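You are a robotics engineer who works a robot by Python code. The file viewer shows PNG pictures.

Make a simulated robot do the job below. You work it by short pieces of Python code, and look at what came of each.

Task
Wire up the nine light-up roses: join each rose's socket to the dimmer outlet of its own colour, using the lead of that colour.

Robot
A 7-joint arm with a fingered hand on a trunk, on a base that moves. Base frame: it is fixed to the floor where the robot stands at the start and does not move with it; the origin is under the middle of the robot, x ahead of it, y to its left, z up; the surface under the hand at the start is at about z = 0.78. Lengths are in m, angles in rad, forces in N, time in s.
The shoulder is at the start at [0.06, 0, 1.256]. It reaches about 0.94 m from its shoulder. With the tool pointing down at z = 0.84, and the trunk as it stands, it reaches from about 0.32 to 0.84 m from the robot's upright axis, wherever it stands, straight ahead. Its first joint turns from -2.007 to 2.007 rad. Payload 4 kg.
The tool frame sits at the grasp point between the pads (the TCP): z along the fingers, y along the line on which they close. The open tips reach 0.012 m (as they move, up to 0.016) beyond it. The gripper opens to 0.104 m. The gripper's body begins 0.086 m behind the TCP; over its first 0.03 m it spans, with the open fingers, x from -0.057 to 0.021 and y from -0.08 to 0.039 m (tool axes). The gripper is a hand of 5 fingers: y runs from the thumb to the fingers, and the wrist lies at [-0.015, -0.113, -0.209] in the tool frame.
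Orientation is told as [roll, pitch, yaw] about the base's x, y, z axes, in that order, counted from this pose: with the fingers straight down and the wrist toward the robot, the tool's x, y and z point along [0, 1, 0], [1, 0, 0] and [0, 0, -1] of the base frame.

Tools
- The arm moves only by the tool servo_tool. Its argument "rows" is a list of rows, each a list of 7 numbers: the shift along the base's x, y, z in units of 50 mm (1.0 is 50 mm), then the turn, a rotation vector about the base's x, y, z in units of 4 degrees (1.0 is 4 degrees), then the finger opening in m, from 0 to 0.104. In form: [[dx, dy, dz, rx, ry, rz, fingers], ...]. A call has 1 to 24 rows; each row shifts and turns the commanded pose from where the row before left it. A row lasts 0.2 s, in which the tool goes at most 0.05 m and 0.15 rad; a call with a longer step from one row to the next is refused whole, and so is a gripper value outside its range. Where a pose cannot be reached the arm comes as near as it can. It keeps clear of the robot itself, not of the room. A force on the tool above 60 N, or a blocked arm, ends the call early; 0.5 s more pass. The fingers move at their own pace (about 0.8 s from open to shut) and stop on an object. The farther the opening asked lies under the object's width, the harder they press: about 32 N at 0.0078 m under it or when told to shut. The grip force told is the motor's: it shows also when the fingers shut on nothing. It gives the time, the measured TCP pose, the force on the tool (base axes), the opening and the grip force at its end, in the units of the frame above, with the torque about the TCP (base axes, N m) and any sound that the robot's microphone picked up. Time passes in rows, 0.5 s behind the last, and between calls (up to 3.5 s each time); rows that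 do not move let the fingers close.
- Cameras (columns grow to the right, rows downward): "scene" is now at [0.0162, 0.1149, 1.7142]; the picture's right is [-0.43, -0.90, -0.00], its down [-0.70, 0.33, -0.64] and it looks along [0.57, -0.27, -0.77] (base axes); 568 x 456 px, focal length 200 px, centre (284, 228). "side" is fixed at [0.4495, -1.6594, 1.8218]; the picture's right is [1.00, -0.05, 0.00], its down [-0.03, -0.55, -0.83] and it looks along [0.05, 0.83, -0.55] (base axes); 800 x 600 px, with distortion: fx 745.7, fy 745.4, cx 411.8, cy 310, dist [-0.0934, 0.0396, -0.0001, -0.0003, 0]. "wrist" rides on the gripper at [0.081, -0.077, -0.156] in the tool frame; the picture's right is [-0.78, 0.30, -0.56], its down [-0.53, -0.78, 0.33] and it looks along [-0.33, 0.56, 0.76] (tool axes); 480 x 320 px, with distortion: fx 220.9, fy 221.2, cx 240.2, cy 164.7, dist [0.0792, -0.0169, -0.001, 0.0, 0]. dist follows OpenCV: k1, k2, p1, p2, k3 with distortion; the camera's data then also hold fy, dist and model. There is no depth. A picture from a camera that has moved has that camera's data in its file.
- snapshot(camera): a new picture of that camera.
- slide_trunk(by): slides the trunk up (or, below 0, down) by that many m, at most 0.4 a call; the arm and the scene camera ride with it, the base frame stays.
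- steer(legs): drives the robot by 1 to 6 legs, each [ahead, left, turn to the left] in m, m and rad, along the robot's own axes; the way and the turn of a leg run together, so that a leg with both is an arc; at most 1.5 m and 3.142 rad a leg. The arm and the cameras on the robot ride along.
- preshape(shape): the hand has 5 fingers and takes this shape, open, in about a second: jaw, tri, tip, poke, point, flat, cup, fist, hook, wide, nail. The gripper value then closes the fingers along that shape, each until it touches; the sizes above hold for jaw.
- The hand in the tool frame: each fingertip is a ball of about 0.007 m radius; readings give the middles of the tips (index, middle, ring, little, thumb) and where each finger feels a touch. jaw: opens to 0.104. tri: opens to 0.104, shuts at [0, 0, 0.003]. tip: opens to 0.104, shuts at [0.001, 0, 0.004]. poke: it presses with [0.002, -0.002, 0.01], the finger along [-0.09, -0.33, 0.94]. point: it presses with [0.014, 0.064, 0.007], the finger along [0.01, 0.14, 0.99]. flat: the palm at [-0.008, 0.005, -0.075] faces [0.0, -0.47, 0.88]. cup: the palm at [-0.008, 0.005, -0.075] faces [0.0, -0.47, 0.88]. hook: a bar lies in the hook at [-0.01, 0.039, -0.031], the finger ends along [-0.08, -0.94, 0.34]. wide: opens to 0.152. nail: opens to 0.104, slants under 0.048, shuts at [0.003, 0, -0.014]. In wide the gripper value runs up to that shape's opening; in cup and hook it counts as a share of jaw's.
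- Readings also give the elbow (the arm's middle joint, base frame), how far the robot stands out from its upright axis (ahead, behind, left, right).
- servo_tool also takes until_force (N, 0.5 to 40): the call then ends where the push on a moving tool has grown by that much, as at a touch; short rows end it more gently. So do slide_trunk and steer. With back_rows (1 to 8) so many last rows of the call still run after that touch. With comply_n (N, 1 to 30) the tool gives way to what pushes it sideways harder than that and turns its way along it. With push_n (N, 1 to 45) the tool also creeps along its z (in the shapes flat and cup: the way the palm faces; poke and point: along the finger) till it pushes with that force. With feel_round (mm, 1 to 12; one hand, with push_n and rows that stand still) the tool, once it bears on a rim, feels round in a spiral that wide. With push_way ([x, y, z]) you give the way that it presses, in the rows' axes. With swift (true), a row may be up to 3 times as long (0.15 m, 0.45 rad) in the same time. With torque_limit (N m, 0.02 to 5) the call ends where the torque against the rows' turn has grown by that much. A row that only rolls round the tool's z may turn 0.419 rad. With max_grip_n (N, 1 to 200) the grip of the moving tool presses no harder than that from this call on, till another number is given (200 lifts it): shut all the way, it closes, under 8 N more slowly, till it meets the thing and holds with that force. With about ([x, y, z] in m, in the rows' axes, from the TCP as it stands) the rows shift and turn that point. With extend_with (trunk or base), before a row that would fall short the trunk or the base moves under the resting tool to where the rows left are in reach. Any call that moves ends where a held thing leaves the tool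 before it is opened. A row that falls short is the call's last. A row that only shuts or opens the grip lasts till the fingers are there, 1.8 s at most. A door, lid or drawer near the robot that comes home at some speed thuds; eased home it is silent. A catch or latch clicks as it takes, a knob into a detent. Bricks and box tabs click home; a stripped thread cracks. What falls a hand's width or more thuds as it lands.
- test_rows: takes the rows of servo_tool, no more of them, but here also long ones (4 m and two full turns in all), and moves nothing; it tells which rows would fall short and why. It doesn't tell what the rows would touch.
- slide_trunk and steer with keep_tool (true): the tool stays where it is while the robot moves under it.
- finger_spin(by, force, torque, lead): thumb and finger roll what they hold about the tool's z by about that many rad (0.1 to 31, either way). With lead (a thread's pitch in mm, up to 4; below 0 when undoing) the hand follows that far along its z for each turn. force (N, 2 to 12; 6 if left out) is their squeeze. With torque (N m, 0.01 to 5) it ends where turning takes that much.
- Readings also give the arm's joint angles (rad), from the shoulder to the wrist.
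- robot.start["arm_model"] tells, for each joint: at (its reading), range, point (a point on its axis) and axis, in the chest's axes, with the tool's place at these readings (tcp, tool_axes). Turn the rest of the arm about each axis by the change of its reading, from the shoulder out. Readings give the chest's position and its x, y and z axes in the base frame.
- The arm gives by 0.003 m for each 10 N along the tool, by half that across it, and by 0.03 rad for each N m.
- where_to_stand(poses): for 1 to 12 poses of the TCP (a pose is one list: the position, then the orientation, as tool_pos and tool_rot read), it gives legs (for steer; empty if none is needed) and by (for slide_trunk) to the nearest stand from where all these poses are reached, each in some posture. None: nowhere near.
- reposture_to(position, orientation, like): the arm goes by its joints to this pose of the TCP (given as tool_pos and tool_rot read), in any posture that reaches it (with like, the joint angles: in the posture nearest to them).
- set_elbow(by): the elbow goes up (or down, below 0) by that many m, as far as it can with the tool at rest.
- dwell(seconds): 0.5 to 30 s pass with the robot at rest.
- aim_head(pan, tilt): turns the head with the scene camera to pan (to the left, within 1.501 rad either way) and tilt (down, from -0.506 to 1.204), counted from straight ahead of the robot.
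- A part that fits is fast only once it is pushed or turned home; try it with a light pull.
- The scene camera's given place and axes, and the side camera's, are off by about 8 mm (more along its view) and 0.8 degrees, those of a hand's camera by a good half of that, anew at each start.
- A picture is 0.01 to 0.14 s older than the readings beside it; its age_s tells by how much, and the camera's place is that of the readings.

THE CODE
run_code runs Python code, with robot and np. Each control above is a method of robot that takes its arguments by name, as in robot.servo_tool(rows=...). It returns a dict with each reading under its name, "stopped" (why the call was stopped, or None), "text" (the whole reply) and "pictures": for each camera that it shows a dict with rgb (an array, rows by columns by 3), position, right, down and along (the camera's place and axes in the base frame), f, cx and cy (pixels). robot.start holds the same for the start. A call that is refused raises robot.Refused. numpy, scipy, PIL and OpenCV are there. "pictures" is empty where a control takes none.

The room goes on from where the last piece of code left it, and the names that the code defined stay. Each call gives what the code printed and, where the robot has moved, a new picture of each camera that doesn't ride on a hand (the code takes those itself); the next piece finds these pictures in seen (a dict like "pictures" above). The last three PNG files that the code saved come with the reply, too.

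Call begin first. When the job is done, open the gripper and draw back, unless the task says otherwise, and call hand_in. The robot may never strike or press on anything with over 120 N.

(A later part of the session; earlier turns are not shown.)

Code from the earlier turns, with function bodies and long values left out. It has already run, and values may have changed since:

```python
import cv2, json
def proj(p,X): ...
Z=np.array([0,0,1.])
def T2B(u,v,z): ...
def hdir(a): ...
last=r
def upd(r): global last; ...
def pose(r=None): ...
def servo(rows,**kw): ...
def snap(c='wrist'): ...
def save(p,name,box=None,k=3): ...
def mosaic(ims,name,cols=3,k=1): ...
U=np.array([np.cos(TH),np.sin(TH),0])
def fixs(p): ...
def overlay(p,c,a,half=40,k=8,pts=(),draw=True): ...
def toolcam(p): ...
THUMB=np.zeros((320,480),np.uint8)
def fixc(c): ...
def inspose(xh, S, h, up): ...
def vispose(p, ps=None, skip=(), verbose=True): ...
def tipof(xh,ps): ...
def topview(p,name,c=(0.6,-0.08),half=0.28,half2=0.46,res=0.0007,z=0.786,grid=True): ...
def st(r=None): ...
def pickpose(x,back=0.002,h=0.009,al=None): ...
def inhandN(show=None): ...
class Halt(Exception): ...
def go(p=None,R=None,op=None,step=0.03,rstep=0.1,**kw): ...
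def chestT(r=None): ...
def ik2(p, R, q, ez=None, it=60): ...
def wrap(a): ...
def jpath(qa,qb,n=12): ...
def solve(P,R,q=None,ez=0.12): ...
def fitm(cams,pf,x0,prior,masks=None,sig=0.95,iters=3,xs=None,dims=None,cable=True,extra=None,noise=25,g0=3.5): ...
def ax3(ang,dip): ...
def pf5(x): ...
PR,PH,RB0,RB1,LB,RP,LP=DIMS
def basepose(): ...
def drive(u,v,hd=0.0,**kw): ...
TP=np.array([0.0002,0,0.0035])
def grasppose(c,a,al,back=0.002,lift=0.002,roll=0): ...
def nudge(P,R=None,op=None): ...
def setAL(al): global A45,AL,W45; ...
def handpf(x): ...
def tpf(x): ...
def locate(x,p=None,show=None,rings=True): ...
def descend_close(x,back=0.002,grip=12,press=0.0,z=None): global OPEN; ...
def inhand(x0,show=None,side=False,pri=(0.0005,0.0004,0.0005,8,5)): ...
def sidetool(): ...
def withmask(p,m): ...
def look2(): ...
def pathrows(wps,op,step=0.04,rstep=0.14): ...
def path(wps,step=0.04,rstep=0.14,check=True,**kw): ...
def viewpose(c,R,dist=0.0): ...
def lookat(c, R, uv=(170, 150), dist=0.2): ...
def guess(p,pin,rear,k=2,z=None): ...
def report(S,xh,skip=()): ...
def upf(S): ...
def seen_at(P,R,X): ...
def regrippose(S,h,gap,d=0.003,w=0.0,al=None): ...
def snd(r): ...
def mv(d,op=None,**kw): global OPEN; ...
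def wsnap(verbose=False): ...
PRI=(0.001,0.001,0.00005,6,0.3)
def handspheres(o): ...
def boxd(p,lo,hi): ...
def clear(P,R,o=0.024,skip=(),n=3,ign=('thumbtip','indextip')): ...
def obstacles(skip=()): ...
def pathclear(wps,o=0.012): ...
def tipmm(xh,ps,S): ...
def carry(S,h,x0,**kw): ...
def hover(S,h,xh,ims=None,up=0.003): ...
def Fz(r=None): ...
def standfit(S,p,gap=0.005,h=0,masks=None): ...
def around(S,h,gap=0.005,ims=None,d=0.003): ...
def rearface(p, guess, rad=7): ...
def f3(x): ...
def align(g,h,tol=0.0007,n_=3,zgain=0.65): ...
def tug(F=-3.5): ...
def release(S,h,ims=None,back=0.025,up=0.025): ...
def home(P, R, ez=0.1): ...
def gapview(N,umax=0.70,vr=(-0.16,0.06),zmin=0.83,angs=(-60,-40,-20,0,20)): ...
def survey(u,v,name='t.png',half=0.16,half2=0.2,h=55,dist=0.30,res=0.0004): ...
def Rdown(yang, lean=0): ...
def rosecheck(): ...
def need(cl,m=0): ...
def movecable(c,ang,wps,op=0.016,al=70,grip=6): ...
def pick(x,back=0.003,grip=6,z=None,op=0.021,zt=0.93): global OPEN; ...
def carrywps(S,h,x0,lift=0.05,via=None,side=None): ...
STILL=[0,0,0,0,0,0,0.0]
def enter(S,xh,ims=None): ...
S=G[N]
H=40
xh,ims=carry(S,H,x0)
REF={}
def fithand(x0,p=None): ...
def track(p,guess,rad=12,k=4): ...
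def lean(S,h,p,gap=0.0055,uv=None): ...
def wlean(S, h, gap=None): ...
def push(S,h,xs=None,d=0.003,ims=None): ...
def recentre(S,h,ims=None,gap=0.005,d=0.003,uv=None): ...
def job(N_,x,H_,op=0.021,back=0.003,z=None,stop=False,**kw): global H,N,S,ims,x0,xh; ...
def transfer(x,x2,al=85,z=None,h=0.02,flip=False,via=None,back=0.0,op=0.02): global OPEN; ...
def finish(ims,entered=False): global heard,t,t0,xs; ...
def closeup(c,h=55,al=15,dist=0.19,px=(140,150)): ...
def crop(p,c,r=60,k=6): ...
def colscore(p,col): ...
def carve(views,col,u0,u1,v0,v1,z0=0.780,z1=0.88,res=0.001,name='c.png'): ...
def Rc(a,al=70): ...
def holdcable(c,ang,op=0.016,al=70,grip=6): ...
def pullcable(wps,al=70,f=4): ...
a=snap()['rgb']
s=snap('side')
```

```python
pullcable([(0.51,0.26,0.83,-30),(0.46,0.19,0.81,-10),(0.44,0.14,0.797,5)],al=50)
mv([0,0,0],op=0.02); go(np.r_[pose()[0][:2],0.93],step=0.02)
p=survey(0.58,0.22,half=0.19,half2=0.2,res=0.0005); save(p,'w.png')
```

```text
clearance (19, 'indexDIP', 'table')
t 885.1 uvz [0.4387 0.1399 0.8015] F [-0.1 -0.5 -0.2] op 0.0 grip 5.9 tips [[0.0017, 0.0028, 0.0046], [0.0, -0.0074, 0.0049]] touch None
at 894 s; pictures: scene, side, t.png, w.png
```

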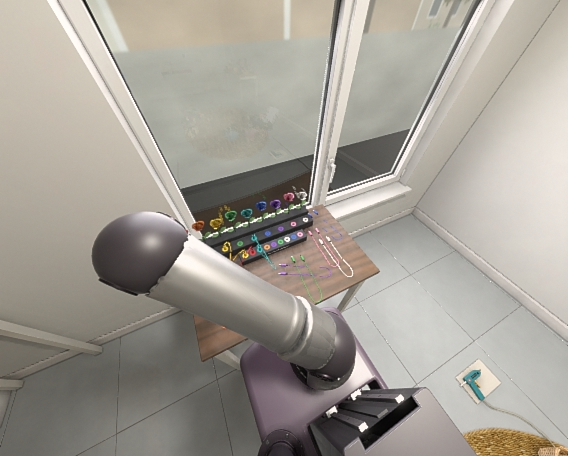

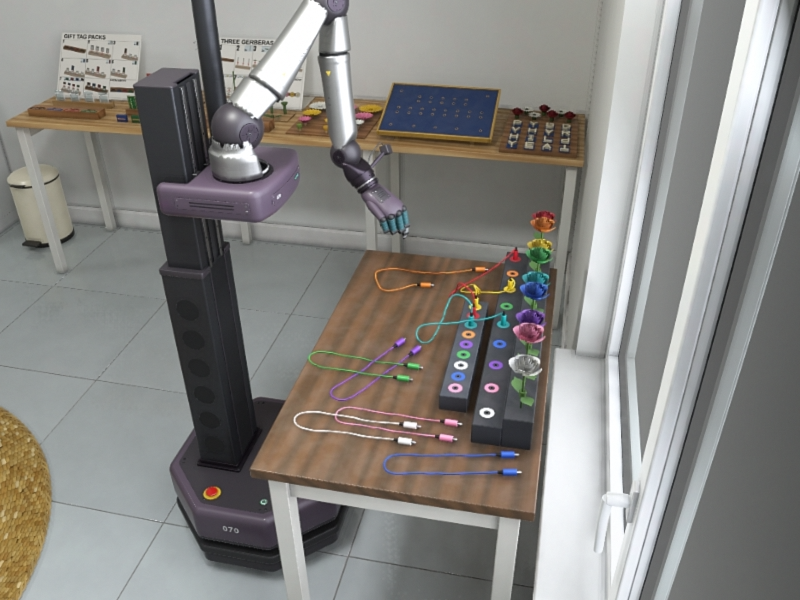

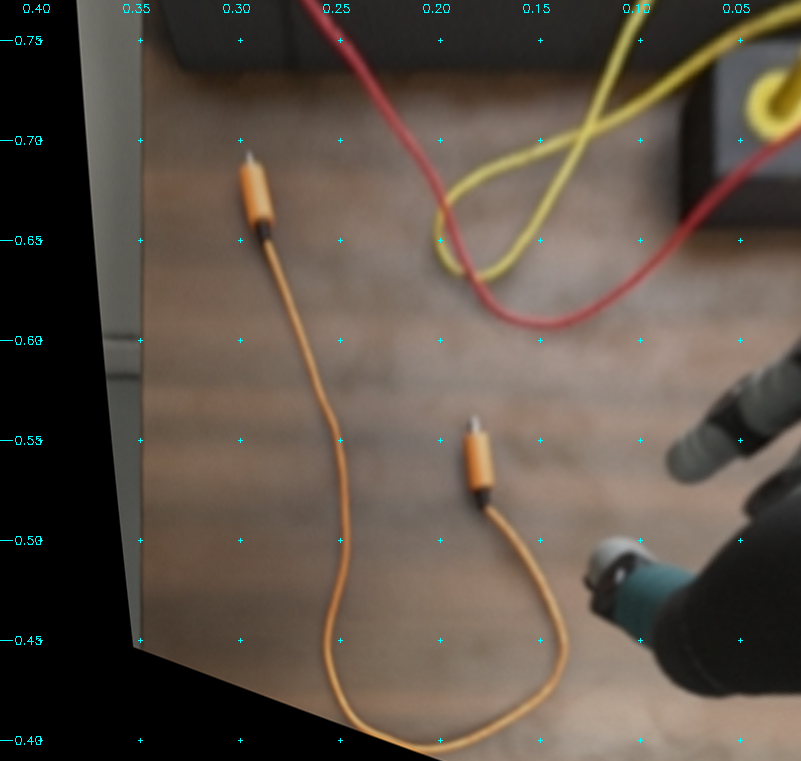

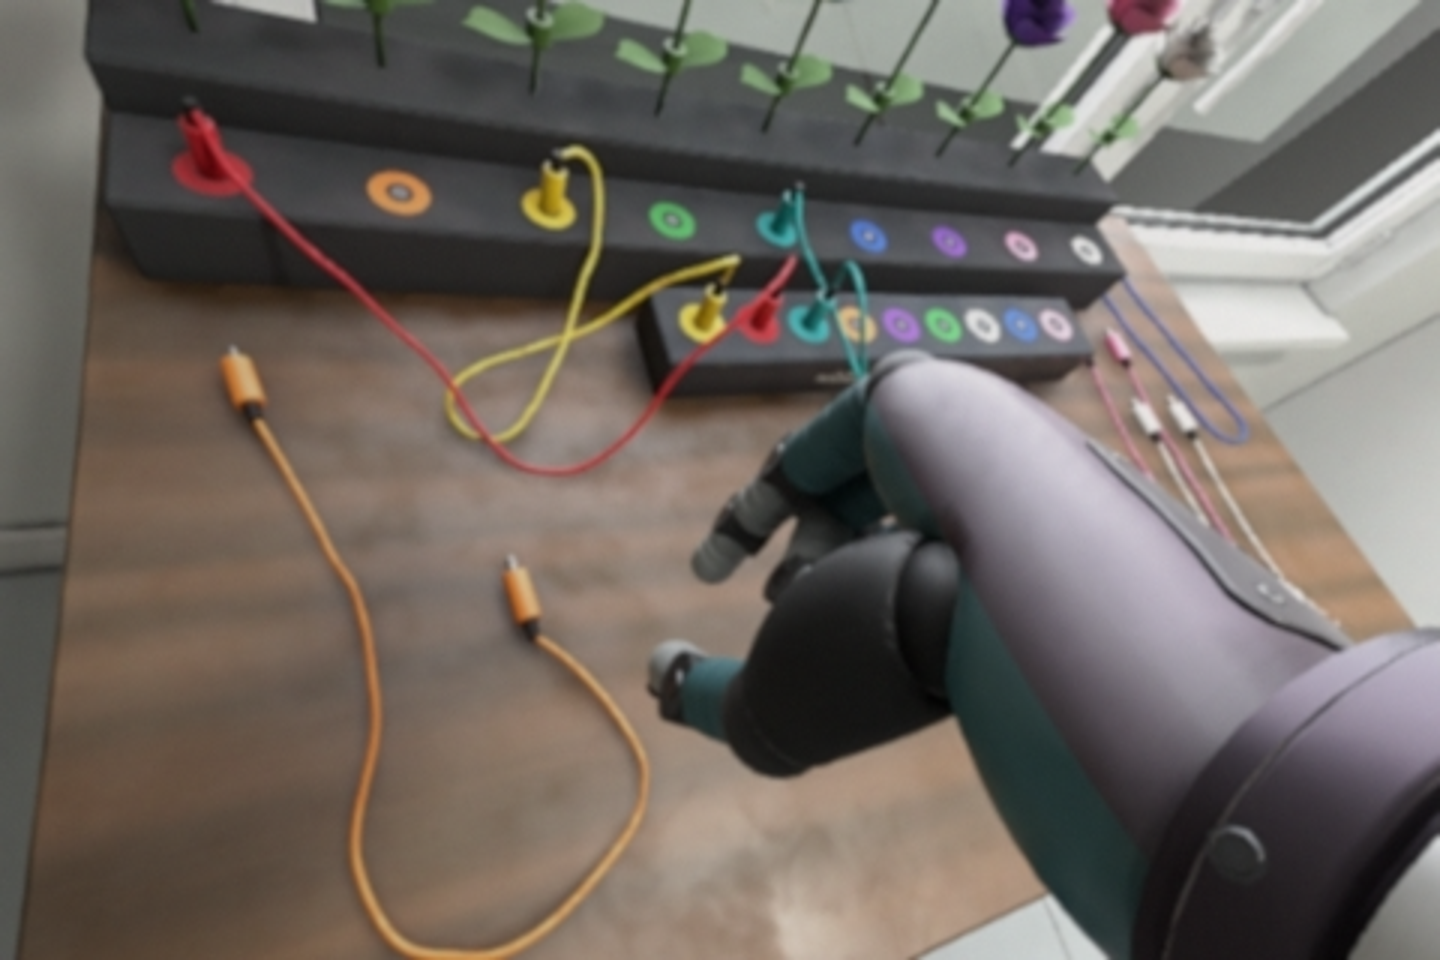

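```python
xl=locate([0.672,0.292,13],p,rings=False); xr=locate([0.538,0.18,5],p,rings=False)
job(('r','orange'),xl,45)
```

```text
located [ 0.6717  0.2922 13.2514] [ 0.6703  0.2915 11.7251] 7.1
located [0.5389 0.181  8.4486] [0.5381 0.1814 4.4689] 6.7
clearance (7, 'indextip', 'rosefront')
clearance (8, 'indexDIP', 'table')
clearance (28, 'indexDIP', 'table')
STOPPED: stopped in row 11: the force on the tool changed by as much as was asked; the commanded pose now lies on the row's line, as far along as the tool got
t 907.4 uvz [0.6665 0.2919 0.7888] F [-0.6 -0.2  1.3] op 0.0213 grip 0.1 tips [[-0.0002, 0.0171, 0.0047], [-0.0007, -0.0181, 0.003]] touch [[0.0032, 0.0191, 0.0124], None, None, None, [0.0031, -0.021, 0.0114]] 
t 908.5 uvz [0.6669 0.2918 0.7893] F [-0.3  0.4  2. ] op 0.0074 grip 6.0 tips [[0.0015, 0.0102, 0.0039], [0.0004, -0.0122, 0.0039]] touch [[0.0024, 0.0094, 0.0079], None, None, None, [0.0016, -0.0061, 0.0021]] 
at the pick w,y,d [-0.0001 -0.001   0.0006]
clearance (14, 'indexDIP', 'table')
t 915.0 uvz [0.7326 0.1839 0.8778] F [-1.  -0.2 -0.3] op 0.0046 grip 2.5 tips [[0.0008, 0.0095, 0.0053], [-0.0002, -0.0133, 0.003]] touch [[0.0002, 0.005, 0.0054], None, None, None, [0.0026, -0.0073, 0.0045]] 
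in hand [ 0.0014 -0.0018  0.0006 37.5902  0.0808] 13.0
   hover 1 rings; tip [0.4 0.8 1.7] readings [0.4 0.6 1.8]
   hover 1 rings; tip [ 0.6 -0.6  1.9] readings [ 0.9 -0.2  1.5]
   hover 1 rings; tip [-0.2  0.1  2.8] readings [-0.6  0.1  2.7]
t 917.8 uvz [0.7624 0.2085 0.8588] F [-0.4 -0.1  0.3] op 0.0055 grip 3.0 tips [[0.0007, 0.0116, 0.0043], [0.0, -0.0118, 0.0026]] touch [[0.0001, 0.0059, 0.005], None, None, None, [0.0016, -0.0059, 0.0033]] 
   touch  tip [ 1.2  0.6 -0.5] F [ 0.5 -0.2  1.4] grip 3.5 []
   4N     tip [ 0.6  1.5 -4. ] F [-0.1  0.1  1.8] grip 5.9 []
   6.5N   tip [ 1.2  1.5 -4.8] F [-0.6 -0.2  5. ] grip 8.2 []
Traceback (most recent call last):
  File "code102", line 2, in <module>
    job(('r','orange'),xl,45)
    ~~~^^^^^^^^^^^^^^^^^^^^^^
  File "code83", line 27, in job
    if not stop: finish(ims)
                 ~~~~~~^^^^^
  File "code90", line 5, in finish
    if not (t[2]<-5 and t0[2]-t[2]>3): raise Halt('entry unsure')
                                       ^^^^^^^^^^^^^^^^^^^^^^^^^^
Halt: entry unsure
at 923 s; pictures: scene, side, m.png
```

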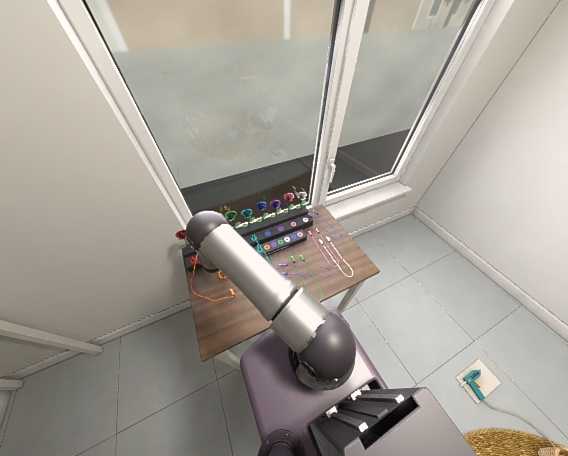

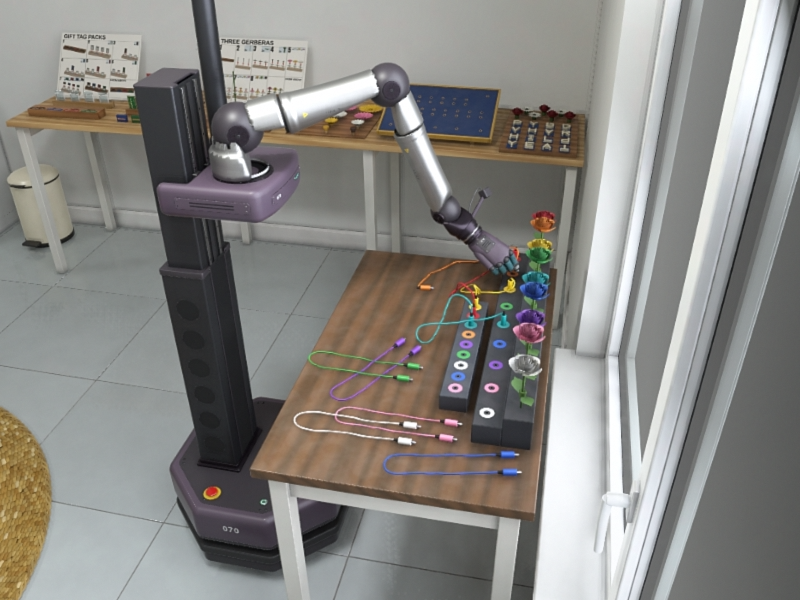

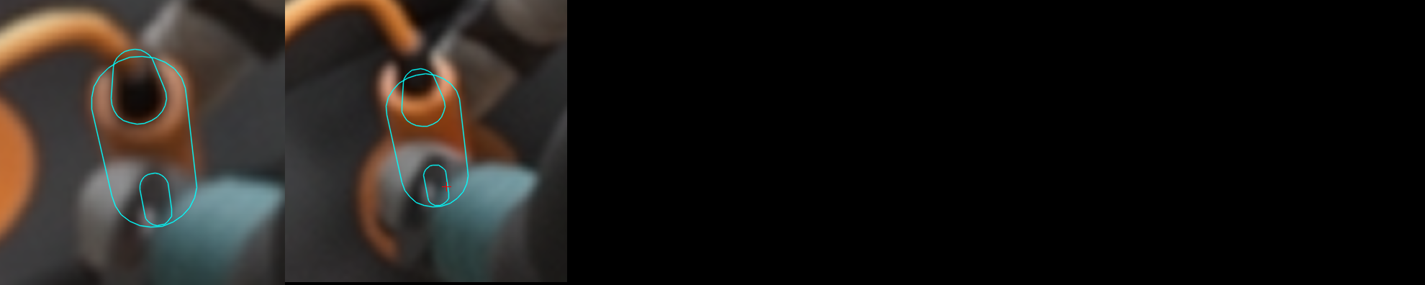

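```python
print(PRI)
p,vp,n=wsnap(); st()
xh2,e=fitm([toolcam(p)],handpf,xh,PRI,[THUMB]); print(xh,xh2,e, tipmm(xh2,vp,S))
s=snap('side'); uv=proj(fixs(s) if 0 else s,S)[0]; print(uv)
mosaic([overlay(toolcam(p),*handpf(xh2),30,9,pts=[vp[1].T@(S-vp[0])]),overlay(toolcam(p),*handpf(xh2),30,9,draw=False),crop(s,S+Z*0.02,27,10)],'m.png',3)
```

```text
(0.001, 0.001, 5e-05, 6, 0.3)
t 923.1 uvz [0.7641 0.2089 0.8514] F [-0.6 -0.2  5. ] op 0.0057 grip 8.2 tips [[0.0011, 0.0103, 0.0041], [0.0011, -0.0104, 0.003]] touch [[0.0007, 0.0058, 0.0043], None, None, None, [-0.0001, -0.0061, 0.0041]] 
[ 0.0014 -0.0018  0.0006 37.5902  0.0808] [ 0.0007 -0.0029  0.0006 39.0694 -0.0503] 17.6 [-0.5  1.4 -4.8]
[507.8619 269.889 ]
at 923 s; pictures: m.png
```

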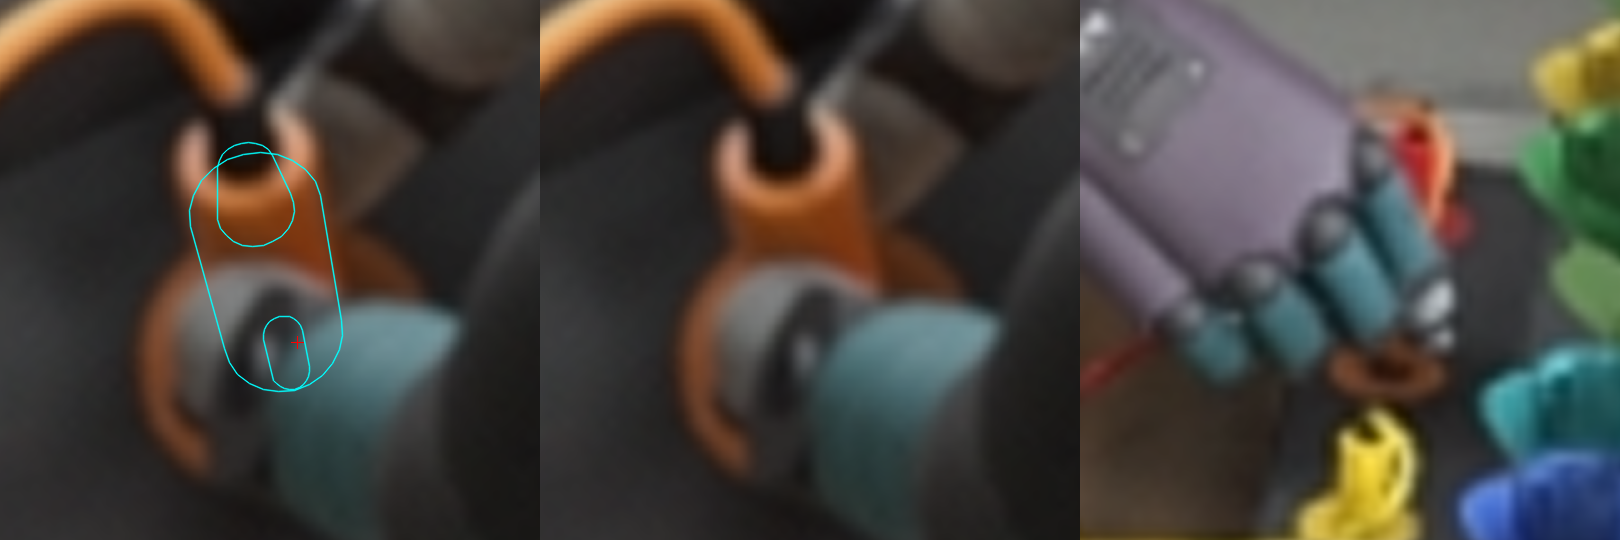

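```python
mv(Z*0.012); st()
go(pose()[0]-hdir(H)*0.03+Z*0.006)
x0=np.array([0.001,0.0,-0.004,38,0])
xh,p=fithand(x0); st()
mosaic([overlay(p,*handpf(xh),26,10),overlay(p,*handpf(xh),26,10,draw=False)],'m.png',2)
```

```text
t 924.0 uvz [0.7645 0.2083 0.8615] F [ 0.4  0.2 -0.2] op 0.0051 grip 3.9 tips [[0.0011, 0.0103, 0.0041], [-0.0015, -0.0137, 0.0028]] touch [[0.0015, 0.0046, 0.0052], None, None, None, [0.0002, -0.0065, 0.0038]] 
in hand [ 0.001  -0.0019 -0.004  41.9135 -0.0338] 11.5
t 925.1 uvz [0.7425 0.1882 0.8675] F [ 0.5 -0.1  0.1] op 0.0066 grip 3.6 tips [[0.0011, 0.0103, 0.0041], [-0.0002, -0.0122, 0.003]] touch [[0.0019, 0.0047, 0.005], None, None, None, [0.0008, -0.0067, 0.0043]]
at 925 s; pictures: scene, side, m.png
```

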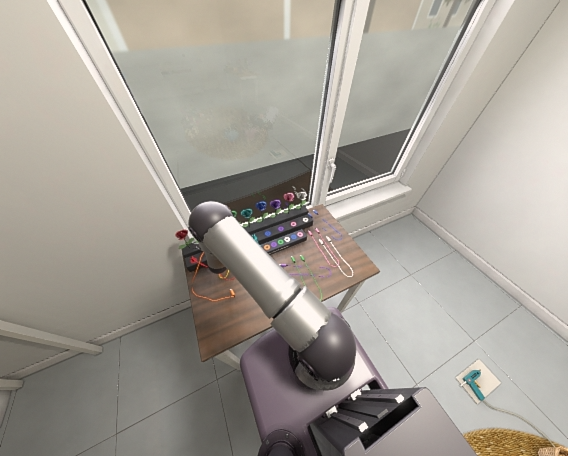

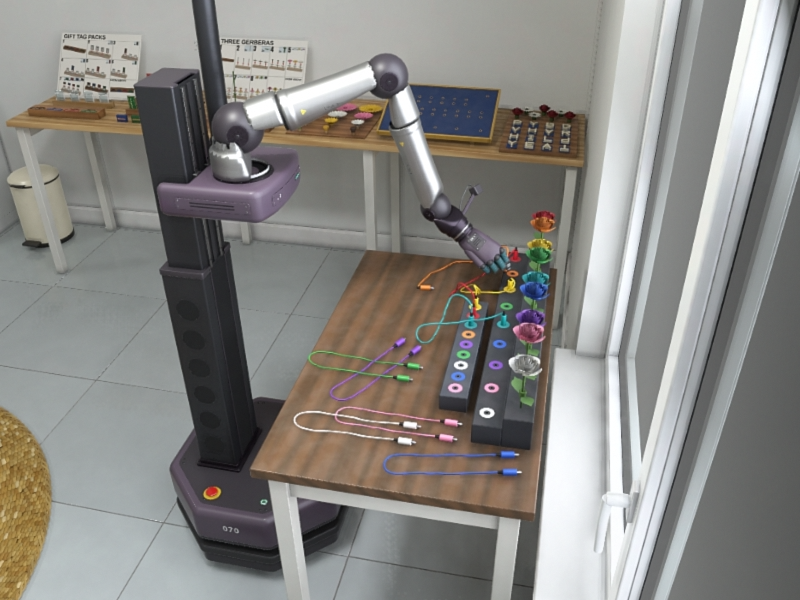

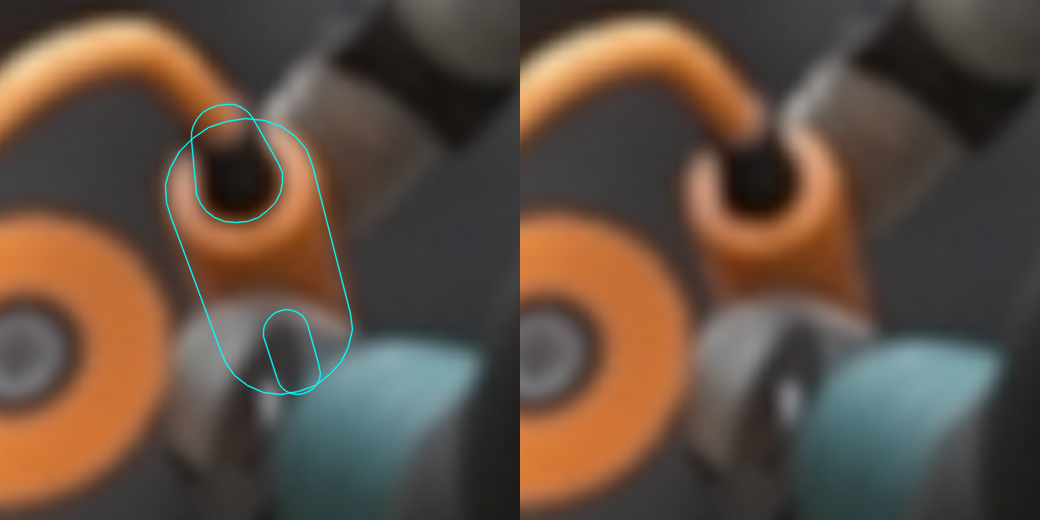

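```python
def touchmid():
    t=last.get('touch')
    return None if not t or t[0] is None or t[4] is None else (t[0][1]+t[4][1])/2
def rearuv(x,pt):
    c,a=handpf(x); return proj(pt,c-a*PH)[0]
def retrack(xh,p):
    pt=toolcam(p); uv,sc=track(pt,REF['uv'],rad=8)
    if sc<0.7: print('   no track %.2f'%sc); return xh
    from scipy.optimize import least_squares
    f=lambda q:xh+np.array([0,q[0]*1e-3,0,q[1],0])
    q=least_squares(lambda q:rearuv(f(q),pt)-uv,[0.,0.]).x
    print('   tracked: y %.1f mm (touch mid %.1f), angle %.1f, match %.2f'%(f(q)[1]*1e3,(touchmid() or 0)*1e3,f(q)[3],sc)); return f(q)
def hover(S,h,xh_,ims=None,up=0.003):
    global xh
    xh=xh_
    p,vp,n=wsnap(); dt=tipof(xh,vp)-tipof(xh,pose())
    P,R=inspose(xh,S-dt*0.7,h,up); path([(P+Z*0.012,R,0.02),(P,R,0.012)],check=False)
    for i in range(4):
        p,vp,n=wsnap(); xh=retrack(xh,p); e=S+Z*up-tipof(xh,vp); print('   hover',n,'rings; tip',tipmm(xh,vp,S),'readings',tipmm(xh,pose(),S))
        if np.linalg.norm(e[:2])<0.0007 or i==3: break
        mv(e*0.65)
    st()
    if ims is not None: ims.append(overlay(toolcam(p),*handpf(xh),33,6,pts=[vp[1].T@(S-vp[0])]))
    return vp
xh2,e=fitm([p],handpf,np.array([0.0015,-0.001,-0.0028,39,0]),(0.001,0.0002,0.001,6,0.3),[THUMB]); print(xh2,e)
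c,a=handpf(xh2); REF['uv']=proj(p,c-a*PH)[0]
ims=[overlay(p,*handpf(xh2),33,6)]
hover(S,H,xh2,ims,up=0.004)
r=upd(robot.servo_tool(rows=[[0,0,-0.02,0,0,0,0.0]]*10,until_force=1.5)); st()
p,vp,n=wsnap(); print(tipmm(xh,vp,S)); retrack(xh,p); s=snap('side')
ims+=[overlay(toolcam(p),*handpf(xh),33,6,pts=[vp[1].T@(S-vp[0])]),crop(s,S+Z*0.01,22,9)]
mosaic(ims,'m.png',4)
```

```text
[ 0.0023  0.0001  0.0005 42.2105 -0.2105] 10.1
   tracked: y 0.1 mm (touch mid -1.7), angle 42.2, match 0.98
   hover 0 rings; tip [-0.1  0.3  3.2] readings [-0.6  0.5  3.3]
t 926.3 uvz [0.7602 0.2093 0.8588] F [-1.2  0.1  0.5] op 0.0067 grip 3.4 tips [[0.0011, 0.0103, 0.0041], [-0.0002, -0.0122, 0.003]] touch [[0.0025, 0.0038, 0.0045], None, None, None, [0.0015, -0.0072, 0.0038]] 
t 928.5 uvz [0.7605 0.2081 0.852 ] F [ 0.7 -0.8  0.1] op 0.007 grip 3.1 tips [[0.0011, 0.0103, 0.0041], [0.0012, -0.0111, 0.003]] touch [[0.0021, 0.0053, 0.0053], None, None, None, [0.0011, -0.0055, 0.0033]] 
[-0.9 -0.9 -3.9]
   tracked: y 0.6 mm (touch mid -0.1), angle 46.1, match 0.97
at 929 s; pictures: scene, side, m.png
```

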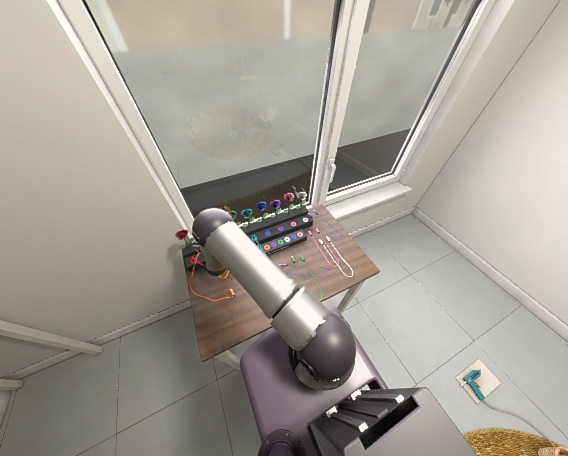

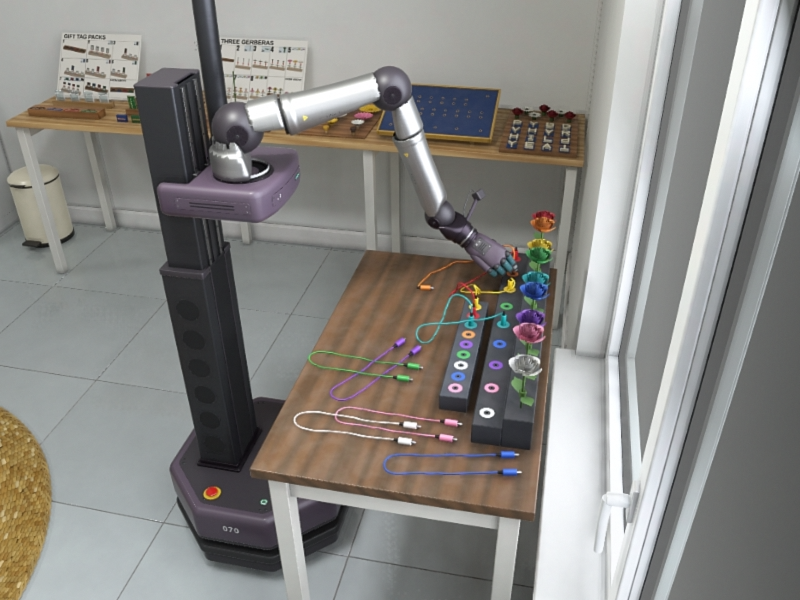

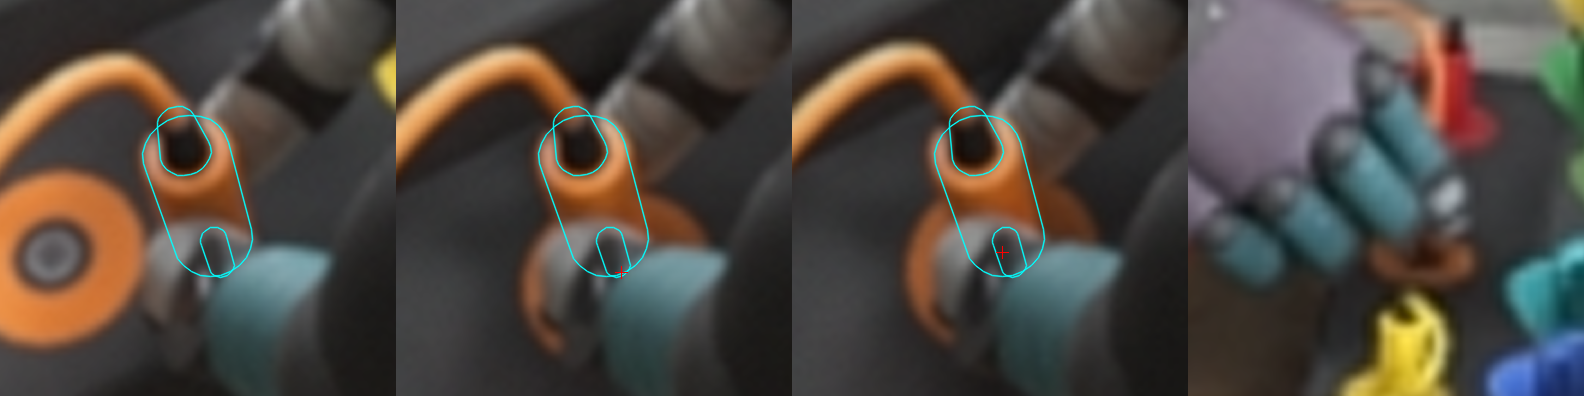

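```python
ims=[]
for i in range(3):
    r=upd(robot.servo_tool(rows=[[0,0,-0.02,0,0,0,0.0]]*2+[STILL]*2,until_force=2.5)); st()
    p,vp,n=wsnap(); print(n,tipmm(xh,vp,S),last.get('mean force')); retrack(xh,p)
    ims+=[overlay(toolcam(p),*handpf(xh),33,6,pts=[vp[1].T@(S-vp[0])])]
    if Fz()>1.8: break
s=snap('side'); ims.append(crop(s,S+Z*0.01,22,9))
mosaic(ims,'m.png',4)
```

```text
t 930.0 uvz [0.7608 0.2083 0.8515] F [ 0.1 -0.5  1.9] op 0.0065 grip 4.2 tips [[0.0005, 0.0093, 0.0041], [-0.0009, -0.0122, 0.0036]] touch [[0.0015, 0.0049, 0.0054], None, None, None, [0.0023, -0.0068, 0.0038]] 
0 [-0.6 -0.7 -4.4] [-0.05, -0.47, 1.88]
   tracked: y 0.1 mm (touch mid -0.9), angle 47.2, match 0.97
at 930 s; pictures: scene, side, m.png
```

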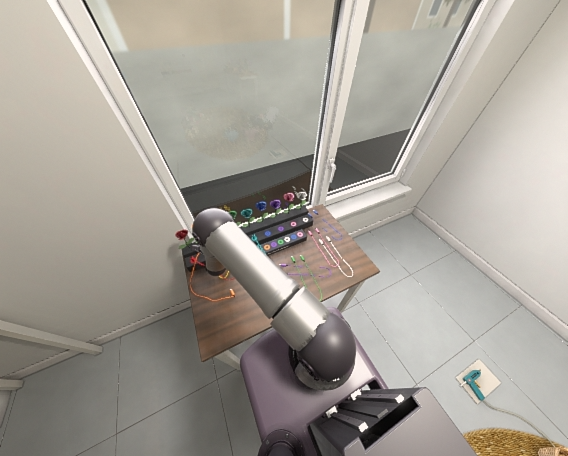

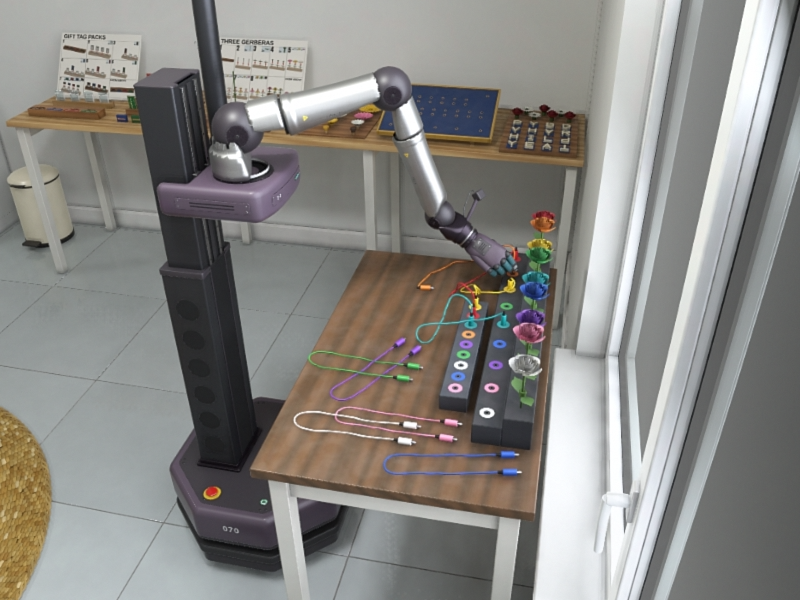

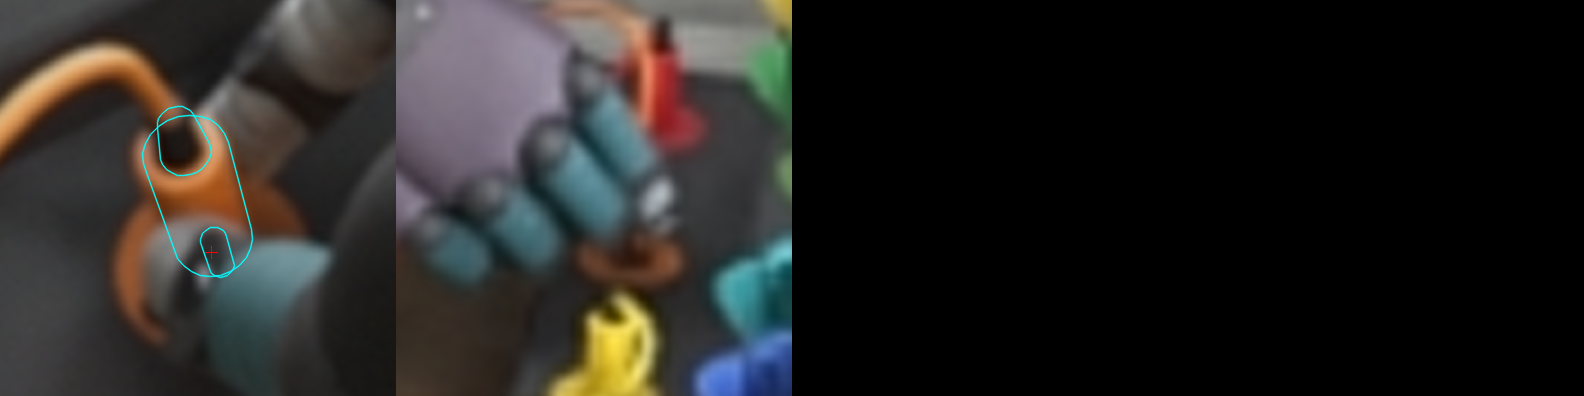

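```python
ims=[]
for f_,k_,g_ in ((4,5,6),(6.5,8,8)):
    servo([STILL]*k_,push_n=f_,push_way=[0,0,-1],max_grip_n=g_); st()
    p,vp,n=wsnap(); print(n,tipmm(xh,vp,S),last.get('mean force')); retrack(xh,p); print(np.round(np.array(wlean(S,H)[:4])*1e3,1))
    ims+=[overlay(toolcam(p),*handpf(xh),33,6,pts=[vp[1].T@(S-vp[0])])]
s=snap('side'); ims.append(crop(s,S+Z*0.01,22,9))
mosaic(ims,'m.png',4)
```

```text
t 931.2 uvz [0.7604 0.208  0.8521] F [-0.2 -0.2  2.8] op 0.0047 grip 6.1 tips [[0.0007, 0.01, 0.0049], [-0.0009, -0.0122, 0.0036]] touch [[0.0025, 0.0054, 0.0048], None, None, None, [0.0022, -0.0064, 0.0044]] 
0 [-0.4 -1.1 -3.4] [-0.23, -0.13, 2.81]
   tracked: y 0.7 mm (touch mid -0.5), angle 50.3, match 0.94
[0.  3.3 0.3 7.7]
t 933.3 uvz [0.7602 0.2083 0.849 ] F [-0.4 -0.4  5. ] op 0.0057 grip 7.8 tips [[0.0021, 0.01, 0.0041], [0.0009, -0.0117, 0.0033]] touch [[0.002, 0.0049, 0.0048], None, None, None, [0.0025, -0.0055, 0.0037]] 
0 [-0.6 -0.5 -6.8] [-0.45, -0.25, 5.02]
   tracked: y 2.0 mm (touch mid -0.3), angle 54.6, match 0.93
[ 1.1  4.2 -0.3  4.7]
at 933 s; pictures: scene, side, m.png
```

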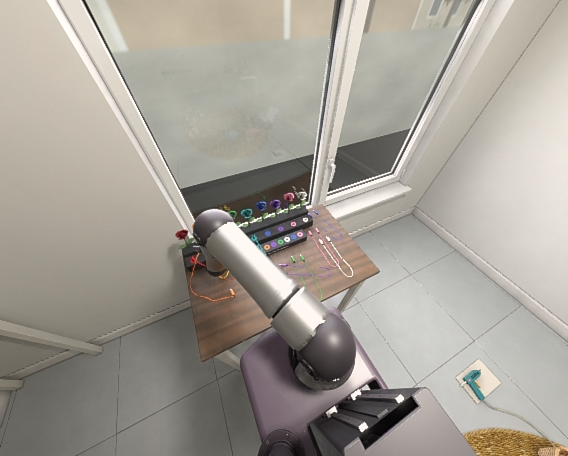

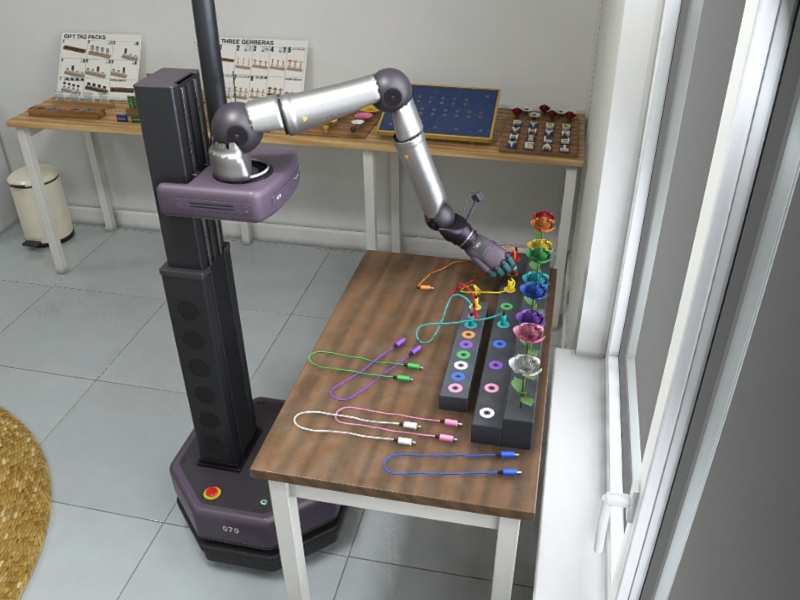

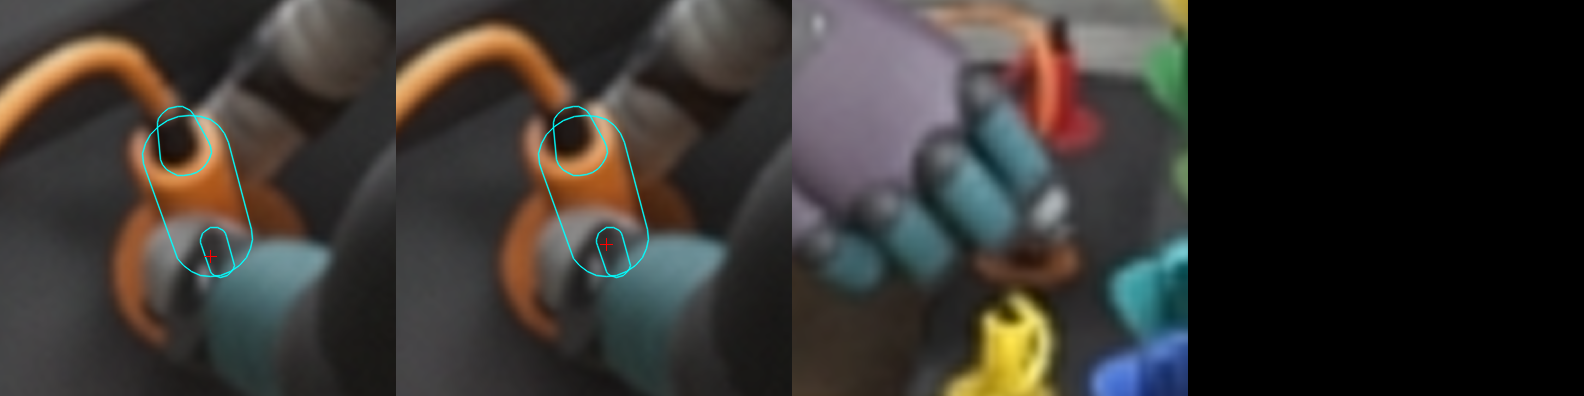

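```python
ims=[]
try: finish(ims,entered=True)
finally: mosaic(ims,'m.png',5,k=0.72)
```

```text
lean w,y deg [ 0.7 -0.2] match 0.92
   pinch off by w,y,z [ 5.  -0.7  5.8]
   pinch off by w,y,z [ 0.3  0.2 -0.3]
   rear face off axis 3.1, off pinch 2.0, pinch y -0.5, gap 6.5 mm; match 0.96
   rear face off axis 0.9, off pinch 1.1, pinch y 0.1, gap 7.0 mm; match 0.97
t 939.1 uvz [0.7628 0.2095 0.8517] F [-0.7  0.8  0.1] op 0.0063 grip 9.1 tips [[0.0015, 0.0107, 0.0042], [-0.0005, -0.0106, 0.0028]] touch [[0.0017, 0.006, 0.0046], None, None, None, [0.0012, -0.0058, 0.0038]] 
push (mm over seated/N/lean mm): 3.3/3.0/0.3, 1.8/6.2/0.8, 1.5/7.7/1.1, 1.0/10.6/1.0, 1.7/13.4/-0.0, 1.4/14.0/-0.1, -0.2/15.9/1.7, -0.4/17.0/1.9, -1.4/17.1/0.6 []
t 944.9 uvz [0.7619 0.2086 0.848 ] F [-4.4 -0.1 17.1] op 0.0074 grip 20.0 tips [[0.0016, 0.0106, 0.0045], [0.0048, -0.0085, 0.0014]] touch [[0.0028, 0.0063, 0.004], None, None, None, [0.0044, -0.005, 0.0046]] 
   lean w,y deg [4.6 4.5] match 0.89
   pinch off by w,y,z [4.8 1.3 3.4]
   pinch off by w,y,z [2.1 0.7 1.6]
   pinch off by w,y,z [ 0.8  0.3 -0.3]
   pinch off by w,y,z [ 0.5 -1.1  1.4]
   rear face off axis 1.1, off pinch -0.7, pinch y 1.4, gap 5.9 mm; match 0.96
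   rear face off axis -0.2, off pinch -0.3, pinch y 0.3, gap 3.2 mm; match 0.98
t 952.9 uvz [0.7626 0.2113 0.8514] F [ 0.6 -0.3  0. ] op 0.0043 grip 20.3 tips [[0.0023, 0.009, 0.0041], [0.0001, -0.0117, 0.003]] touch [[0.0022, 0.005, 0.0036], None, None, None, [-0.0001, -0.0074, 0.0028]] 
push (mm over seated/N/lean mm): 1.9/2.9/2.4, 1.0/5.7/1.4, 1.5/8.5/1.1, 1.0/7.8/1.3, 0.2/10.4/0.6, -0.2/10.5/0.3, -2.6/8.0/0.1 SNAP, -5.0/8.3/-0.6, -5.3/10.8/-0.6, -5.4/14.9/0.6 ['heard: snap']
t 958.7 uvz [0.7643 0.2103 0.8439] F [-1.4 -1.1 14.9] op 0.0053 grip 20.6 tips [[0.002, 0.008, 0.005], [0.0011, -0.012, 0.0019]] touch [[0.002, 0.0047, 0.004], None, None, None, [0.0007, -0.0074, 0.0027]] 
pose error [0.0041 0.    ]
DONE 7 ('r', 'orange')
at 963 s; pictures: scene, side, m.png
```

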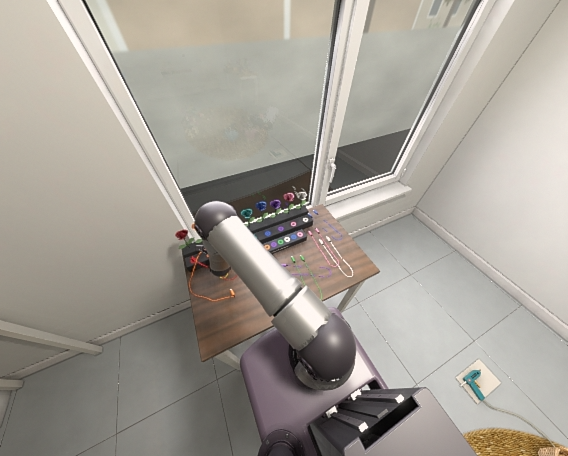

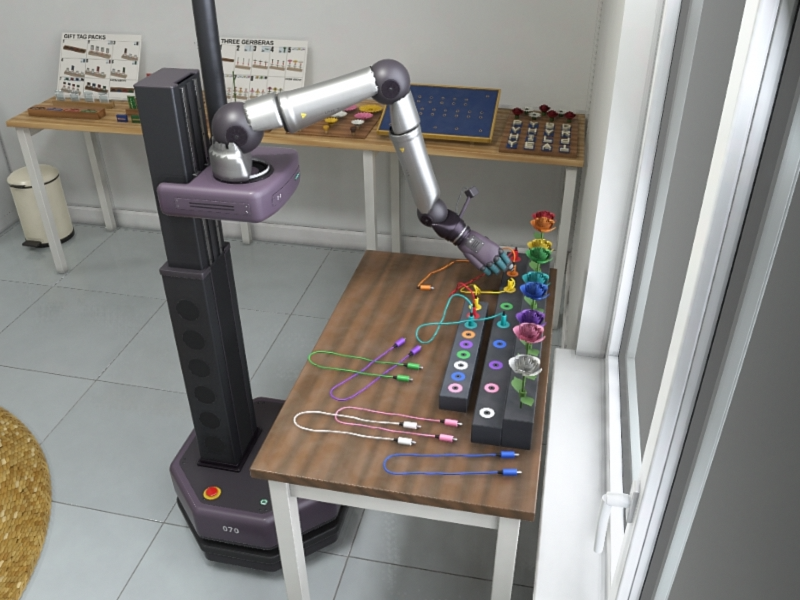

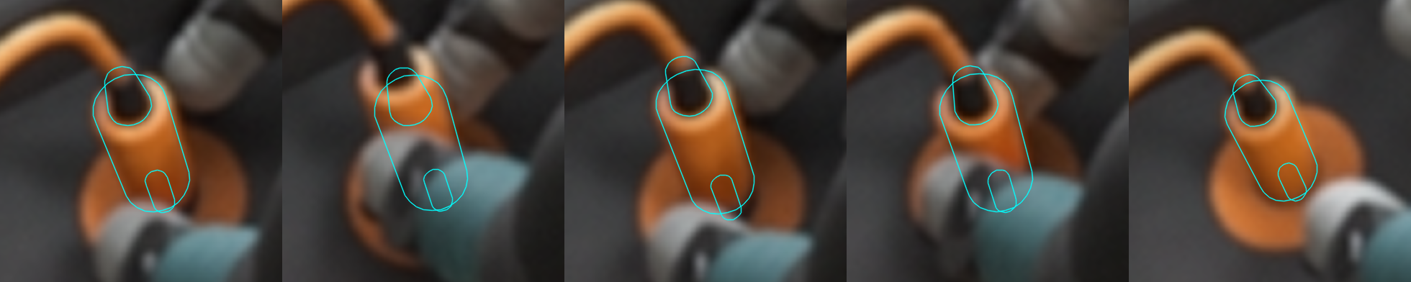

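```python
def push(S,h,xs=None,d=0.003,ims=None):
    zmin=S[2]+PH+d+(-(pose()[1]@TP)[2])-0.0065
    mv([0,0,0],op=0.0,max_grip_n=10)
    for i in range(4):
        lw,lh,ly,gp,sc,p=wlean(S,h); print('   rear face off axis %.1f, off pinch %.1f, pinch y %.1f, gap %.1f mm; match %.2f'%(lw*1e3,lh*1e3,ly*1e3,gp*1e3,sc))
        if sc<0.6 or (abs(lw)<0.001 and abs(ly)<0.0012) or i==3: break
        mv(-hdir(h)*lw*0.6-hdir(h-90)*ly*0.6)
    servo([STILL]*3,max_grip_n=20); st(); heard=[]; fs=[]; dl=np.zeros(3)
    for i in range(16):
        r=servo([list(np.r_[(dl-Z*(0.002 if Fz()<7 else 0.0013))/0.05,0,0,0,0.0])]+[STILL]*3); heard+=snd(r)
        F=np.array(last.get('mean force',last['wrist_force'])); fy=F@hdir(h-90); fw=F@hdir(h)
        lw,lh,ly,gp,sc,p=wlean(S,h); dl=-hdir(h)*np.clip(lw*0.5,-0.001,0.001)*(abs(lw)>0.0012)*(sc>0.6)
        dl=(dl+hdir(h-90)*np.clip(fy*0.0004,-0.001,0.001)*(abs(fy)>0.8)+hdir(h)*np.clip(fw*0.0002,-0.0006,0.0006)*(abs(fw)>1.2))*(not heard)
        fs.append('%.1f/%.1f/%.1f(%.1f,%.1f)%s'%(1000*(pose()[0][2]-zmin-0.0065),Fz(),lw*1e3,fw,fy,' SNAP' if snd(r) else ''))
        if r['stopped'] or Fz()>17 or pose()[0][2]<zmin or (heard and Fz()>13): break
    print('push (mm over seated/N/lean mm(Fw,Fy)):',', '.join(fs),heard); st()
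    if ims is not None: ims.append(overlay(p,S+Z*PH,-Z,28,7))
    return heard
go(pose()[0]-U*0.02+Z*0.05)
p=survey(0.58,0.16,half=0.19,half2=0.24,res=0.0005); save(p,'w.png')
```

```text
pose error [0.0046 0.0065]
at 967 s; pictures: scene, side, t.png, w.png
```

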